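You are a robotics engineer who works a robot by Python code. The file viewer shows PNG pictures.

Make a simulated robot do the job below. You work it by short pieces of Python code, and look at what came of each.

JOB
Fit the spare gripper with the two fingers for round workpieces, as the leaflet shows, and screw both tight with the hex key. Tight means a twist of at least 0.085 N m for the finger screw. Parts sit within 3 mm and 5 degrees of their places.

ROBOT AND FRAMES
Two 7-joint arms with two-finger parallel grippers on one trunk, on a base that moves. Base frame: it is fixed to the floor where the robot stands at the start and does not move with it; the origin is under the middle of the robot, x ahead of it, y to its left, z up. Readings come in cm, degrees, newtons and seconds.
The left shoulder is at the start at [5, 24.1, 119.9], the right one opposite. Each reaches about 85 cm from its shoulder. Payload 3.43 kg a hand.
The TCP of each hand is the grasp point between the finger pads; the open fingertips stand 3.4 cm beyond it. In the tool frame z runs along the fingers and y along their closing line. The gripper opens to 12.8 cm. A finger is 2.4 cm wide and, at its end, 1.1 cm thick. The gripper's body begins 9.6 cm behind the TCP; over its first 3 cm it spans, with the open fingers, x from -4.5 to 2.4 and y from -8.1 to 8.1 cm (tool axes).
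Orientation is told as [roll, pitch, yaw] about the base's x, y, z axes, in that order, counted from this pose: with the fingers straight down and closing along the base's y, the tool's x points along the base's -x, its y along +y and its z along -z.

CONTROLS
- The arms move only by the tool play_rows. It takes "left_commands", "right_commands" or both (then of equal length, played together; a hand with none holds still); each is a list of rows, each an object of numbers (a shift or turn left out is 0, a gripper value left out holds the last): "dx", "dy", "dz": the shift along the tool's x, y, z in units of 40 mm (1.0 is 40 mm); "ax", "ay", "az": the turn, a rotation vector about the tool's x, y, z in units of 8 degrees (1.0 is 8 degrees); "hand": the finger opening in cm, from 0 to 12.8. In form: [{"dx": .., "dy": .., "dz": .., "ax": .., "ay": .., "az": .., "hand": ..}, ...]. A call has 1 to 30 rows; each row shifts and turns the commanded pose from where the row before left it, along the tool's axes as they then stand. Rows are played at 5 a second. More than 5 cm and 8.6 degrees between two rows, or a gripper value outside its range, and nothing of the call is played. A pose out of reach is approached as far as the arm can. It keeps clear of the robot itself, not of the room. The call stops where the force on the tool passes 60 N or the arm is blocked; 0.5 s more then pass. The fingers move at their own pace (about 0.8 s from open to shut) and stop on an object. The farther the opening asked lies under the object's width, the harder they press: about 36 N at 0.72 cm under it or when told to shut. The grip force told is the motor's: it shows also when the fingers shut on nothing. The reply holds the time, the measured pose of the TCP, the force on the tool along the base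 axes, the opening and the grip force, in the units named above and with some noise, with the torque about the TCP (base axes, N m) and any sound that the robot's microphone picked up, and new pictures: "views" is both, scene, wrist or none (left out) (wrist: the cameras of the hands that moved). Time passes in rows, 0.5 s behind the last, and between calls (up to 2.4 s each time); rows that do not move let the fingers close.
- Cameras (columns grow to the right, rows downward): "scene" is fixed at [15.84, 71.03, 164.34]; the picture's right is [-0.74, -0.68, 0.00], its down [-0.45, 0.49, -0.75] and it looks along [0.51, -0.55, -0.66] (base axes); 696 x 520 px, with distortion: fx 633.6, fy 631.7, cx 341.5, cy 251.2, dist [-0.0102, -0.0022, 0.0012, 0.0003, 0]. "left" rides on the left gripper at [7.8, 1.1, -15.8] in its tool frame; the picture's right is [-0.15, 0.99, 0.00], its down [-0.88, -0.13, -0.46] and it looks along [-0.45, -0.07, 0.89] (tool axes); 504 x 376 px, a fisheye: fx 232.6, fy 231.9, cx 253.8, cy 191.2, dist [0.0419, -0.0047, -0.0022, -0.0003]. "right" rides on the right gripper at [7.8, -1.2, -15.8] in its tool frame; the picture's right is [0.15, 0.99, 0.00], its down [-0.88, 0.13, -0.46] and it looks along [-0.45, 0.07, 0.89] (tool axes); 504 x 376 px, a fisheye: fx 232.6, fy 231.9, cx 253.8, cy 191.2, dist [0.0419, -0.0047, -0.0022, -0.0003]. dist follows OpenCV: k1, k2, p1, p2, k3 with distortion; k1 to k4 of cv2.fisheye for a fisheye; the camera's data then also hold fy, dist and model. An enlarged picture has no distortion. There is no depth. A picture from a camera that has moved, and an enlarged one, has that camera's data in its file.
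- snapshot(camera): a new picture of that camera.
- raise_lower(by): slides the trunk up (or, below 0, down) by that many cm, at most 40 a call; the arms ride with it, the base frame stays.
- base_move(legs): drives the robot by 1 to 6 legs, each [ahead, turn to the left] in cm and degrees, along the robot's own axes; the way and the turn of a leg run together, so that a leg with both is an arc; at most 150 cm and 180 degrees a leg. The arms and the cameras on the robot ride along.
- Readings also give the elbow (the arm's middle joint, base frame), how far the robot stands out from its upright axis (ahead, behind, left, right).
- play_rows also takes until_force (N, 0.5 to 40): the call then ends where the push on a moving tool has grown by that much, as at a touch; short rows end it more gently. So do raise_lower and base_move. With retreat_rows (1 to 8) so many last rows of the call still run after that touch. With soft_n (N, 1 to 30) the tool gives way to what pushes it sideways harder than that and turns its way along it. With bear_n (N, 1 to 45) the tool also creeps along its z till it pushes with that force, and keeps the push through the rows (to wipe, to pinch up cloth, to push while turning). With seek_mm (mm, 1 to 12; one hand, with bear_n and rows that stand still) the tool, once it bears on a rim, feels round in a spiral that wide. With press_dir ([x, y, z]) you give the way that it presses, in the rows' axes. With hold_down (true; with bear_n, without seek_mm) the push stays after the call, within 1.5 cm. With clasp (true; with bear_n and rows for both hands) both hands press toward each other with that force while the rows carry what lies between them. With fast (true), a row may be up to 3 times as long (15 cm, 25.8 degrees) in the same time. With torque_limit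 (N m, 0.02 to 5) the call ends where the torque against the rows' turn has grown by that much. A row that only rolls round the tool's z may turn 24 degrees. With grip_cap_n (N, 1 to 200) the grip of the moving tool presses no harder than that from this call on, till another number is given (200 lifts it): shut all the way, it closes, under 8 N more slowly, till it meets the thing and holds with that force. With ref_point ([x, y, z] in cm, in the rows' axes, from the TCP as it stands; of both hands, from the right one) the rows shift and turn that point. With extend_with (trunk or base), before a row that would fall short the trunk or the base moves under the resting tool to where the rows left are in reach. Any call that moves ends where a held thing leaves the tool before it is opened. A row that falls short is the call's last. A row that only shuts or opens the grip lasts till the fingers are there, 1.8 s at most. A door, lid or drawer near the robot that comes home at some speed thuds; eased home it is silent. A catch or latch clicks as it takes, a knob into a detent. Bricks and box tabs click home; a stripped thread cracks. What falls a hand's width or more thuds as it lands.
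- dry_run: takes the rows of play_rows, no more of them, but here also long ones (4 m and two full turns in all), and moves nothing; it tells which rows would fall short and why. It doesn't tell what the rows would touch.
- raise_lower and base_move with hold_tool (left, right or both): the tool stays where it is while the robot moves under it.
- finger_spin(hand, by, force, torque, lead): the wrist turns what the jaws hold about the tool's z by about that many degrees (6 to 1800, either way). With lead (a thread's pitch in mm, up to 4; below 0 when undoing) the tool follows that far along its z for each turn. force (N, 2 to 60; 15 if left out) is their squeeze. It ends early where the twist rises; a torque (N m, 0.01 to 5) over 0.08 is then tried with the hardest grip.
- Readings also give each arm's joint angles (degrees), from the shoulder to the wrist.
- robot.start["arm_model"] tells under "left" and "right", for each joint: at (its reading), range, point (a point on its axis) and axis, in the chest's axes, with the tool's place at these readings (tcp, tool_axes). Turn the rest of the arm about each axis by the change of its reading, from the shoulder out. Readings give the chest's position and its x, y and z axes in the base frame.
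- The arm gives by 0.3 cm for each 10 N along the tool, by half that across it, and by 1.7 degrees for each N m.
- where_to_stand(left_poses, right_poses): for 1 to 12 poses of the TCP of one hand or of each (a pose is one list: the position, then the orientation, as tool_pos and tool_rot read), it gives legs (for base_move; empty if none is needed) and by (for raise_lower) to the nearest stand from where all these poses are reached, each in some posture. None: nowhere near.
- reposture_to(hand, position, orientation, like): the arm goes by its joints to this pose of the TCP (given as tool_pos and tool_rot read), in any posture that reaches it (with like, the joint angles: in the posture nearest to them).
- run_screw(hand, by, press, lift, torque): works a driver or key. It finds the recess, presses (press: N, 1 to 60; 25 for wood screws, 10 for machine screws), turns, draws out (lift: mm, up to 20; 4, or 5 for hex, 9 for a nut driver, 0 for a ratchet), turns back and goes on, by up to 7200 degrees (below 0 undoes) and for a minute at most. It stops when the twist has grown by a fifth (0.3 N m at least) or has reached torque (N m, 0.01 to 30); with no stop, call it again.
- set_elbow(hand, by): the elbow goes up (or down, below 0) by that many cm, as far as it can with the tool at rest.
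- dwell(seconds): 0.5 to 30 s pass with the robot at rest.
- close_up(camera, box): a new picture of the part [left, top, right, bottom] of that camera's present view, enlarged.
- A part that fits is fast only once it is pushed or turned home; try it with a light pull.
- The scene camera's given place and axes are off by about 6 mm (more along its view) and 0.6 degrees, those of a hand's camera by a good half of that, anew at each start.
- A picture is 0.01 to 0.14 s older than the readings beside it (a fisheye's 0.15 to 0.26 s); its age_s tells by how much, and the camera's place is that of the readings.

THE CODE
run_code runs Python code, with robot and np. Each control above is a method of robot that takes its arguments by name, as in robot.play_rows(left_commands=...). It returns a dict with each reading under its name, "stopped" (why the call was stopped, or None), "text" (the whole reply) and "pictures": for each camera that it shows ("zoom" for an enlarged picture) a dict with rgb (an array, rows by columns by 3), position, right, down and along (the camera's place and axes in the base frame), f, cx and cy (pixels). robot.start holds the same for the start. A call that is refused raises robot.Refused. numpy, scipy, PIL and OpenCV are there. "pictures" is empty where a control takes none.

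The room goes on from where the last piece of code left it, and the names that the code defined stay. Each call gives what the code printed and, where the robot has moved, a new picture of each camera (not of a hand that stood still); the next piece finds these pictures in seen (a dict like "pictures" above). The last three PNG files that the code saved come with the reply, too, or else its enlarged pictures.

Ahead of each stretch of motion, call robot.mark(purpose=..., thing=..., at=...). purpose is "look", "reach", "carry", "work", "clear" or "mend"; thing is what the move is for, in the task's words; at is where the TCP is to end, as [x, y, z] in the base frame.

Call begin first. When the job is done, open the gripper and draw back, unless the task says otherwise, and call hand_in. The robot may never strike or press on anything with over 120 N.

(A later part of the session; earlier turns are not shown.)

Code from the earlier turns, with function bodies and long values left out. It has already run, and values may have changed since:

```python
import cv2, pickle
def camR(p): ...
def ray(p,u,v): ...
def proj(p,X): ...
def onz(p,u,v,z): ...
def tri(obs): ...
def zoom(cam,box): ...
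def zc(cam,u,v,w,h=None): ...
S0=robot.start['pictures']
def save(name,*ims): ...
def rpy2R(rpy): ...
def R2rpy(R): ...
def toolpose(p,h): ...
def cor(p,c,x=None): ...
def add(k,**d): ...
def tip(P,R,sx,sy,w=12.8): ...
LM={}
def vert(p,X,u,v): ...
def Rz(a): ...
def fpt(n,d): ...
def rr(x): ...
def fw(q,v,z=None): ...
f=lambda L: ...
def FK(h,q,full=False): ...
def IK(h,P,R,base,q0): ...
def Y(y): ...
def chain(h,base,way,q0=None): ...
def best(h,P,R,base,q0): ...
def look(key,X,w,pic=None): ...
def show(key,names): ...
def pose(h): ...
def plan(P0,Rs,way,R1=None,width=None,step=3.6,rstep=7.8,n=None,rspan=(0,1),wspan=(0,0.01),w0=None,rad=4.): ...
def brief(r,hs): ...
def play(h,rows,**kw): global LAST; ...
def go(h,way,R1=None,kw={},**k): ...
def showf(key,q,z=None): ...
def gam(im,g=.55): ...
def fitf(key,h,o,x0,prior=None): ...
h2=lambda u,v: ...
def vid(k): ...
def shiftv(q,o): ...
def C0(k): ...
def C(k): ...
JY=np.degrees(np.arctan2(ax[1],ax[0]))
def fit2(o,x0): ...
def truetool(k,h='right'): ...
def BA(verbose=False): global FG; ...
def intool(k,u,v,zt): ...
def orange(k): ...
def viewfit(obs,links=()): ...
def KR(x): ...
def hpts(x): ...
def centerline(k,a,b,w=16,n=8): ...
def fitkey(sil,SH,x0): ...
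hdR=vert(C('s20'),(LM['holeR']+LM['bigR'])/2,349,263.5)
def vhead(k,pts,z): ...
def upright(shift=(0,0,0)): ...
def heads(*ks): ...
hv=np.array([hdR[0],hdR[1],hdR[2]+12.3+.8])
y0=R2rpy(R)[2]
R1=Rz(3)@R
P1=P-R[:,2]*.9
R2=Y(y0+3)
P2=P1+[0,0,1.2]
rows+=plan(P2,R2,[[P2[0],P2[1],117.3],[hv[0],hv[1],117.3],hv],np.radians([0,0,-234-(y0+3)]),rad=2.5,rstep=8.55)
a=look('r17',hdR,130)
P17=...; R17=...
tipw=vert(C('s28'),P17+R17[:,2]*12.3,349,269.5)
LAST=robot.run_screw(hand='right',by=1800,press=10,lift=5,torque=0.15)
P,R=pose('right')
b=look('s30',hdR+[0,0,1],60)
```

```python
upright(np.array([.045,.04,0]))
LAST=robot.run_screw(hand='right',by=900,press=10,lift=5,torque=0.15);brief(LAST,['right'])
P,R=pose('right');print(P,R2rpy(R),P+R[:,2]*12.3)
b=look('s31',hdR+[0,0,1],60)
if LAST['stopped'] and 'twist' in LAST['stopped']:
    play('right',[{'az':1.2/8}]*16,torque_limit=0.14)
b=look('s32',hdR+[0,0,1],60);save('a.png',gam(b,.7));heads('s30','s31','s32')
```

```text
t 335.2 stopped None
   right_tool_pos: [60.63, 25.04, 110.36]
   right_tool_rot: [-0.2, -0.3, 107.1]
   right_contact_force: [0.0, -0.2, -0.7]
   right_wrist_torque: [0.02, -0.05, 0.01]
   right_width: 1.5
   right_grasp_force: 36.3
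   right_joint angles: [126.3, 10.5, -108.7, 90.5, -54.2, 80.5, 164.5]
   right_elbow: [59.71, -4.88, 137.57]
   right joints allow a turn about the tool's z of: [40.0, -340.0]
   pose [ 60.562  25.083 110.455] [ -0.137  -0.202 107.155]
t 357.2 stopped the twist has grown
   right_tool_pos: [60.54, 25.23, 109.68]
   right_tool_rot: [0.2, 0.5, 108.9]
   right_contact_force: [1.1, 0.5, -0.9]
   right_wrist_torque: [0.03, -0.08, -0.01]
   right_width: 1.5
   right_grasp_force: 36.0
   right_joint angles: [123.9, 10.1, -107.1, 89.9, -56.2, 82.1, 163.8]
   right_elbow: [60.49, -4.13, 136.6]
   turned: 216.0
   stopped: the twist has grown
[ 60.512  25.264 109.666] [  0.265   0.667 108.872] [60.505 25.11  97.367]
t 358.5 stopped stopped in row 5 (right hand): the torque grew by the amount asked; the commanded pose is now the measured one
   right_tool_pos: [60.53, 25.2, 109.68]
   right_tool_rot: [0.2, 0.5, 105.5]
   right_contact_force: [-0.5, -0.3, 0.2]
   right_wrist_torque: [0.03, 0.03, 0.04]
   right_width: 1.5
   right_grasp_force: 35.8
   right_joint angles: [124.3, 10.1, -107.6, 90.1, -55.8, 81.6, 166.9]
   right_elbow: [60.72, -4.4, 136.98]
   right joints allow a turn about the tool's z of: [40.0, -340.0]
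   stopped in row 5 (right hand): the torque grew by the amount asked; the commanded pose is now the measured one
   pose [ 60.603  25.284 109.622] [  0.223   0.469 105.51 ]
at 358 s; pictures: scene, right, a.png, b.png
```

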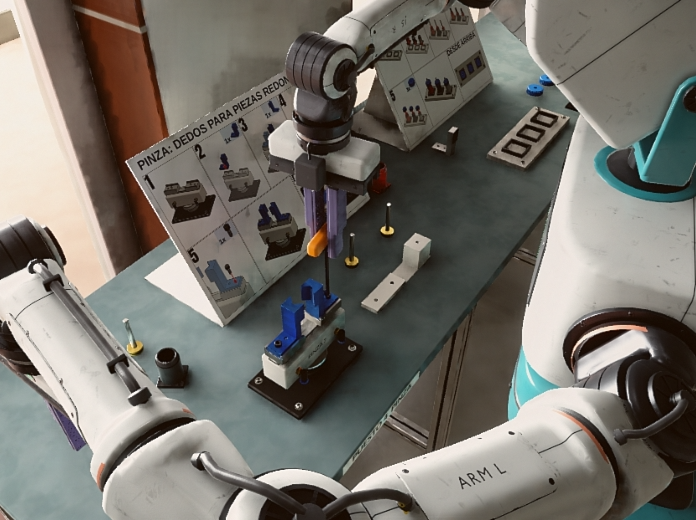

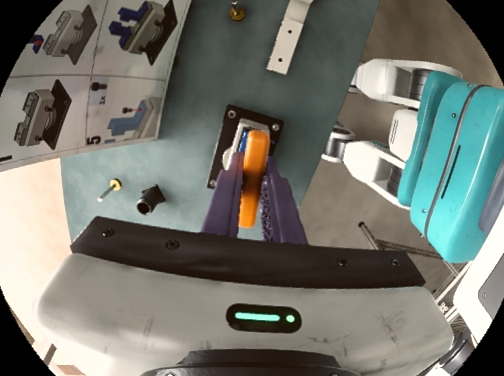

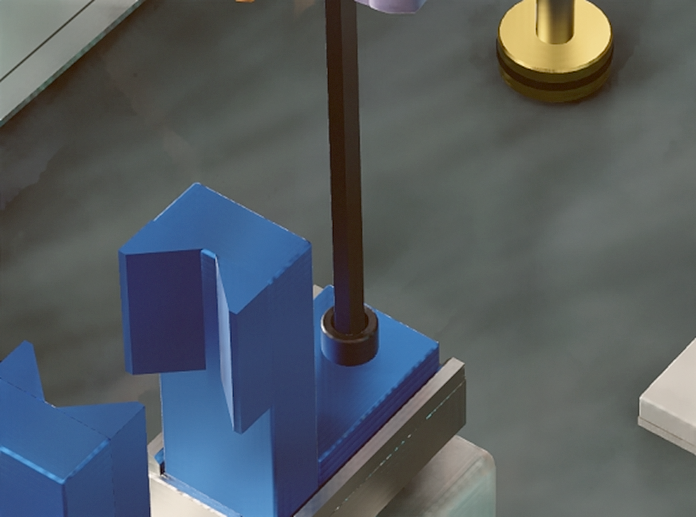

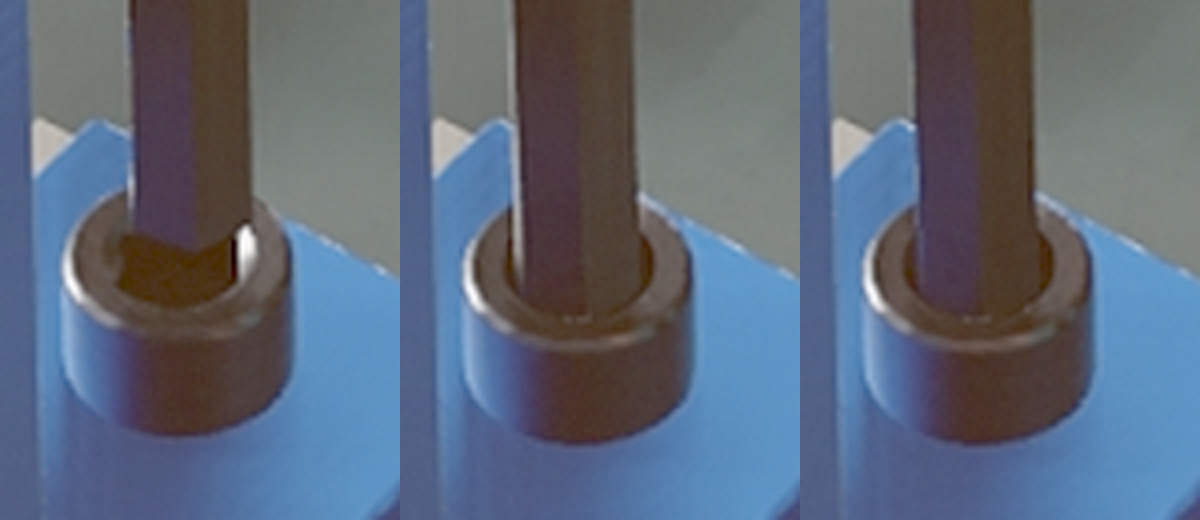

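```python
P,R=pose('right');hv=LM['kh']+[0,0,12.4+.7];y0=R2rpy(R)[2]
R1=Rz(3)@R;P1=P-R[:,2]*.9
rows=[{'az':-3/8}]+plan(P,R1,[P1],n=1)
R2=Y(y0+6);P2=P1+[0,0,1.2];rows+=plan(P1,R1,[P2],R2,n=1)
rows+=plan(P2,R2,[P2+[0,-1,1.8],[hv[0],hv[1]+9,112],hv+[0,0,3.5],hv],np.radians([0,0,276.4-(y0+6)]),rad=5,rstep=8.5)
t=robot.dry_run(right_commands=rows[:30])['text'];print(len(rows),t);assert 'every row' in t
robot.mark(purpose='carry',thing='hex key',at=[62.46,.48,98.7])
play('right',rows+[{},{}])
b=look('s33',LM['kh']+[0,0,1],60);save('a.png',gam(b,.7));show('s33',['kh'])
b=look('s33b',LM['kh']+[0,0,7],120);save('b.png',gam(b,.7))
a=look('r18',LM['kh']+[0,6,0],140);save('c.png',cv2.resize(gam(a,.6),None,fx=2,fy=2,interpolation=cv2.INTER_CUBIC));show('r18',['pNL','pFL','bNL','bNR','pNR','pFR'])
```

```text
25 every row is in reach
t 363.9 stopped None
   right_tool_pos: [62.6, 0.47, 103.68]
   right_tool_rot: [0.1, 0.0, -83.5]
   right_contact_force: [-0.4, 0.7, -0.8]
   right_mean force: [-0.18, -0.51, -0.07]
   right_wrist_torque: [0.02, -0.04, 0.0]
   right_width: 1.5
   right_grasp_force: 35.8
   right_joint angles: [105.0, 61.9, -91.1, 127.7, -77.1, 95.2, -9.5]
   right_elbow: [59.06, -29.26, 124.32]
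   right joints allow a turn about the tool's z of: [180.0, -160.0]
   pose [ 62.589   0.361 103.794] [  0.172  -0.078 -83.468]
s33 {'kh': [343.9, 295.4]}
r18 {'pNL': [220.8, 35.7], 'pFL': [298.3, 48.9], 'bNL': [180.5, 383.1], 'bNR': [169.3, 469.0], 'pNR': [193.0, 278.9], 'pFR': [259.5, 289.6]}
at 364 s; pictures: scene, right, a.png, b.png, c.png
```

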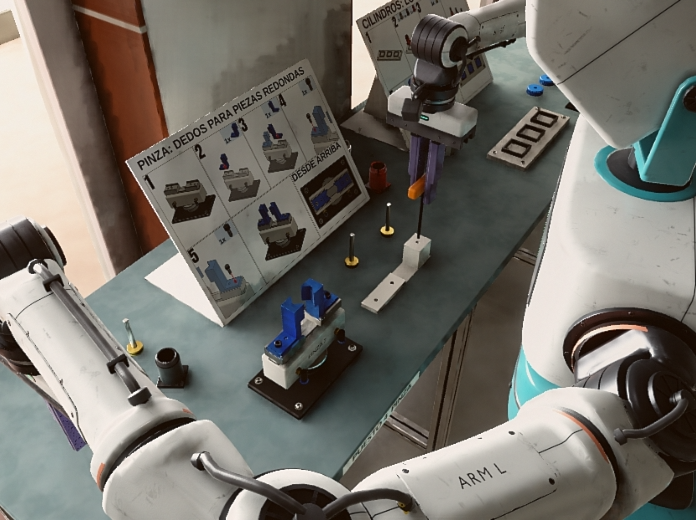

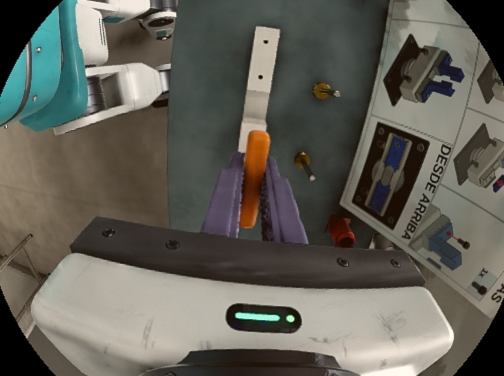

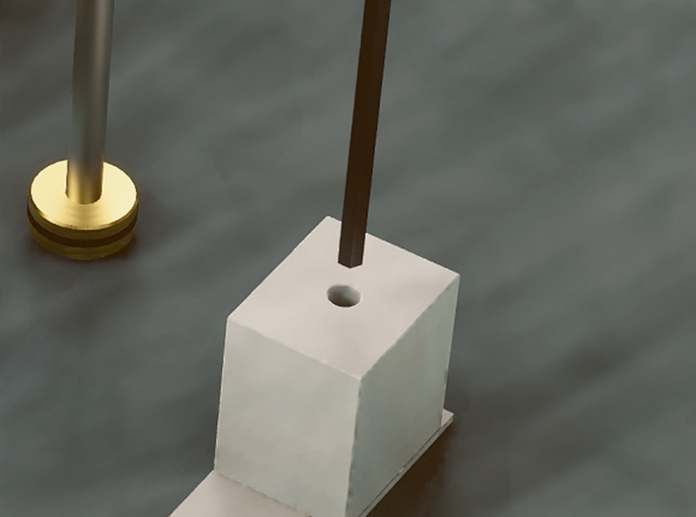

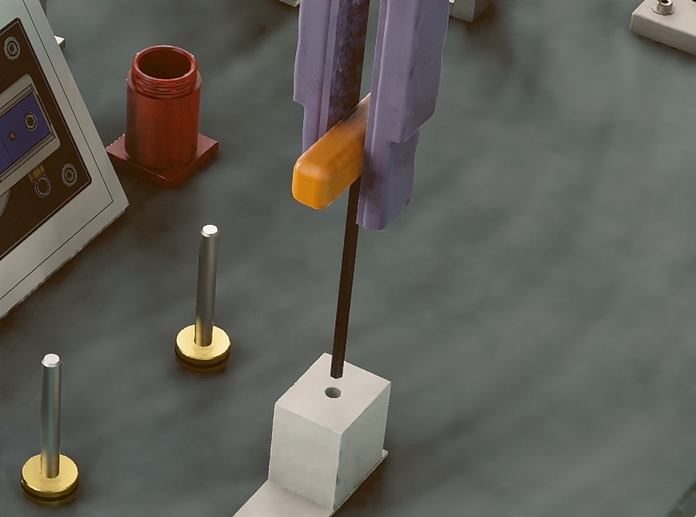

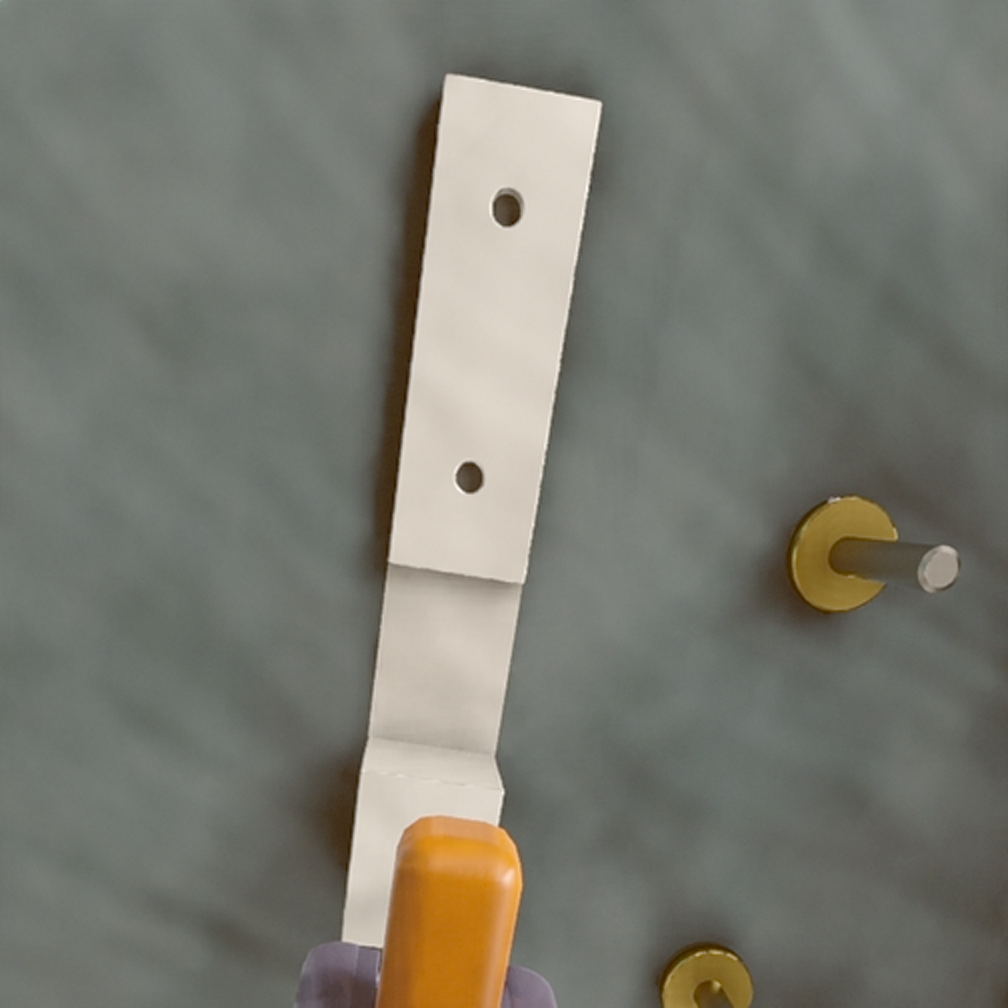

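```python
P18,R18=viewfit([('r18','pNL',h2(446,74)),('r18','pFL',h2(602,101)),('r18','pNR',h2(388,562)),('r18','pFR',h2(524,584)),('r18','bNL',h2(362,770)),('r18','bFL',h2(504,791))],[('s33b',357,222,1,-1,1.5)])
Tm=P18+R18[:,2]*12.33;tipw=vert(C('s33'),Tm,350.5,260);hole=onz(C('s33'),344,296,LM['kh'][2]);print(P18,Tm,tipw,hole,R18.T@(tipw-P18))
d=hole-tipw;assert np.linalg.norm(d[:2])<.3
P,R=pose('right')
rows=plan(P,R,[P+[d[0],d[1],-.35]],n=1)+[{'dz':.3/4}]*3+[{'dz':.5/4}]*6+[{'dz':.25/4}]*5
play('right',rows,until_force=3.5)
b=look('s34',LM['kh']+[0,0,5],100);save('a.png',gam(b,.7))
```

```text
view r18 [-0.062  0.046 -0.003 -0.005  0.031  0.022] [-0.3  0.9 -0.8  0.6  0.6 -0.4 -0.9 -0.7  1.1 -0.2 -0.7 -1.9  0.4  2. ]
[ 62.522   0.407 103.791] [62.554  0.393 91.461] [62.482  0.346 91.468] [62.451  0.49  90.602] [-0.039 -0.077 12.322]
t 367.5 stopped stopped in row 15 (right hand): the force on the tool changed by as much as was asked; the commanded pose now lies on the row's line, as far along as the tool got
   right_tool_pos: [62.46, 0.64, 98.64]
   right_tool_rot: [0.0, 0.0, -83.5]
   right_contact_force: [-1.5, -0.7, 0.3]
   right_wrist_torque: [-0.01, -0.01, 0.0]
   right_width: 1.5
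   right_grasp_force: 36.3
   right_joint angles: [98.4, 62.2, -94.5, 129.4, -85.2, 89.8, -8.8]
   right_elbow: [59.4, -29.34, 122.37]
   right joints allow a turn about the tool's z of: [180.0, -160.0]
   stopped in row 15 (right hand): the force on the tool changed by as much as was asked; the commanded pose now lies on the row's line, as far along as the tool got
   pose [62.433  0.593 98.63 ] [  0.105  -0.128 -83.539]
at 367 s; pictures: scene, right, a.png
```

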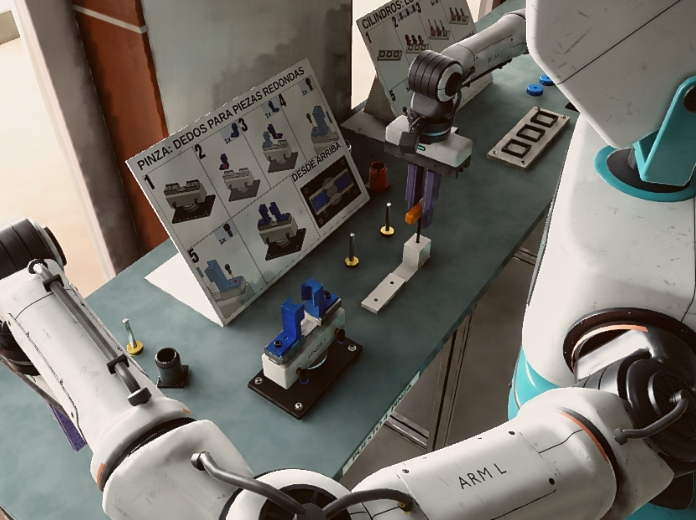

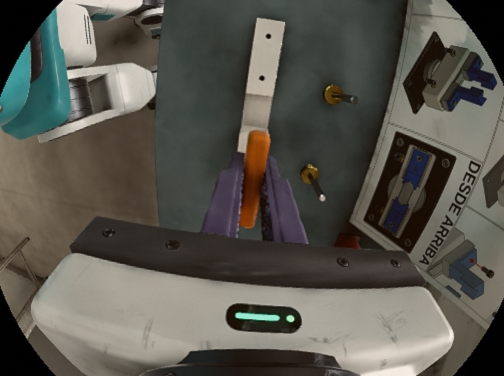

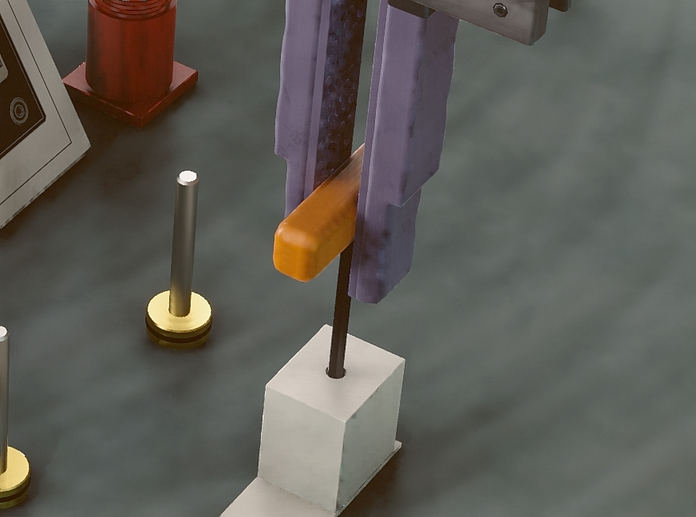

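```python
P,R=pose('right');end=np.array([61.5,3.0,113.])
robot.mark(purpose='clear',thing='hex key',at=end.tolist())
play('right',[{'hand':6.0}]+plan(P,R,[P+[0,0,8],end],rad=3,step=3.0))
b=look('s35',(LM['holeL']+LM['holeR'])/2+[0,0,1],100);save('a.png',gam(b,.7))
showf('s35',[*LM['pinL'][:2],JY-180],LM['holeL'][2]);showf('s35',[*LM['pinR'][:2],JY],LM['holeL'][2])
print(proj(C('s35'),[LM['holeL']+[0,0,1.38],LM['holeR']+[0,0,1.38]]))
save('b.png',S0['scene']['rgb'],robot.snapshot(camera='scene')['pictures']['scene']['rgb'])
```

```text
t 370.2 stopped None
   right_tool_pos: [61.55, 3.02, 112.88]
   right_tool_rot: [0.1, 0.0, -83.6]
   right_contact_force: [-0.2, -0.3, -1.2]
   right_wrist_torque: [0.03, 0.0, 0.02]
   right_width: 5.99
   right_grasp_force: 0.1
   right_joint angles: [113.8, 53.4, -83.4, 119.7, -64.3, 104.6, -5.2]
   right_elbow: [60.34, -25.99, 128.37]
   right joints allow a turn about the tool's z of: [200.0, -170.0]
   pose [ 61.569   2.846 112.987] [  0.164  -0.099 -83.46 ]
s35 {'heelt_l': [158.0, 397.2], 'heelt_r': [226.7, 439.0], 'backt_l': [228.1, 186.0], 'backt_r': [298.9, 226.0], 'tipt_l': [277.0, 141.1], 'tipt_r': [347.4, 179.9], 'big_c': [216.4, 394.3], 'small_c': [255.4, 356.3], 'frontb_l': [270.6, 308.7], 'frontb_r': [338.1, 347.9], 'tipb_l': [282.7, 213.3], 'tipb_r': [351.6, 252.1]}
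s35 {'heelt_l': [526.3, 141.6], 'heelt_r': [460.1, 106.6], 'backt_l': [450.9, 80.9], 'backt_r': [381.4, 44.4], 'tipt_l': [405.4, 124.1], 'tipt_r': [335.5, 86.6], 'big_c': [472.3, 144.1], 'small_c': [438.1, 177.5], 'frontb_l': [428.7, 256.9], 'frontb_r': [362.0, 219.7], 'tipb_l': [408.3, 196.3], 'tipb_r': [339.8, 158.8]}
[[214.04  378.644]
 [471.339 129.15 ]]
at 370 s; pictures: scene, right, a.png, b.png
```

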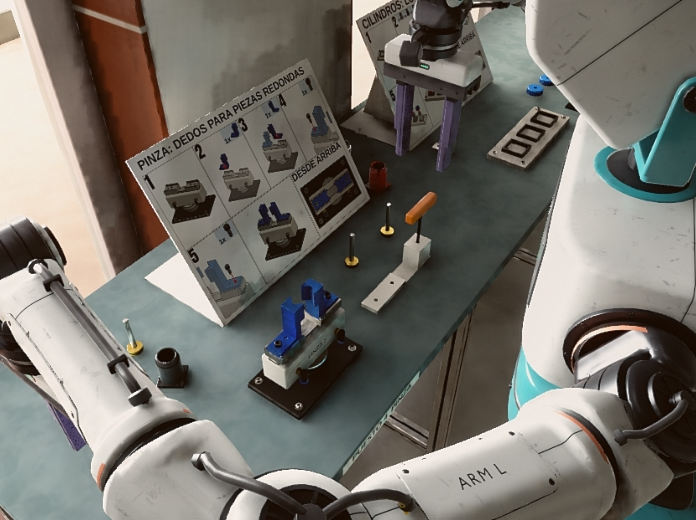

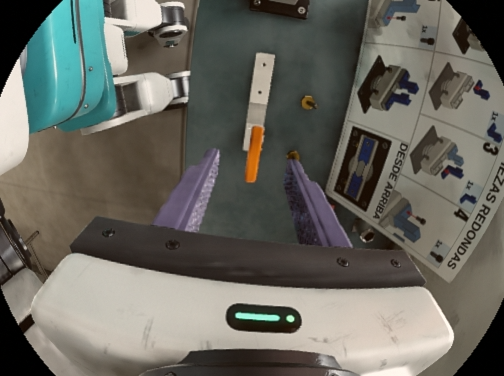

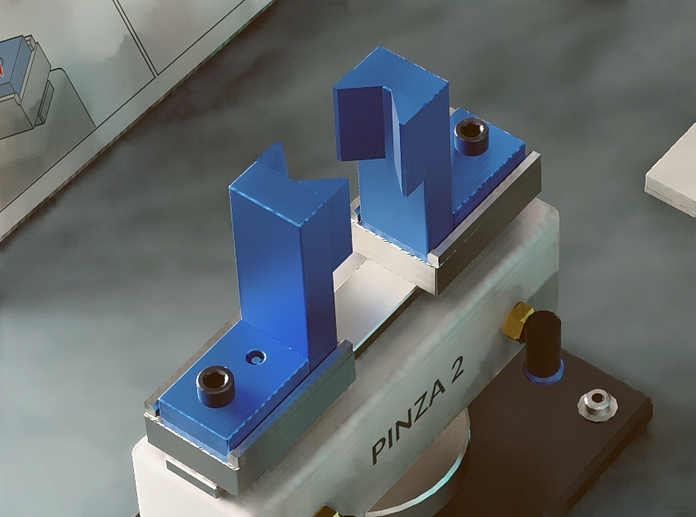

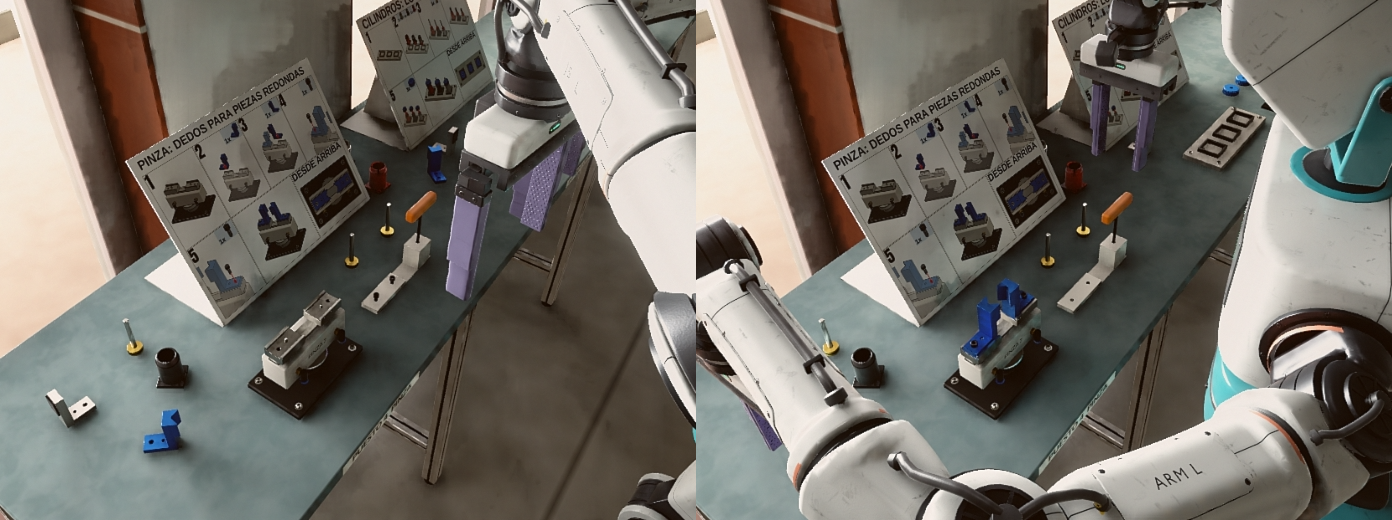

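Request:
hand_in()

```text
Handed in.
```

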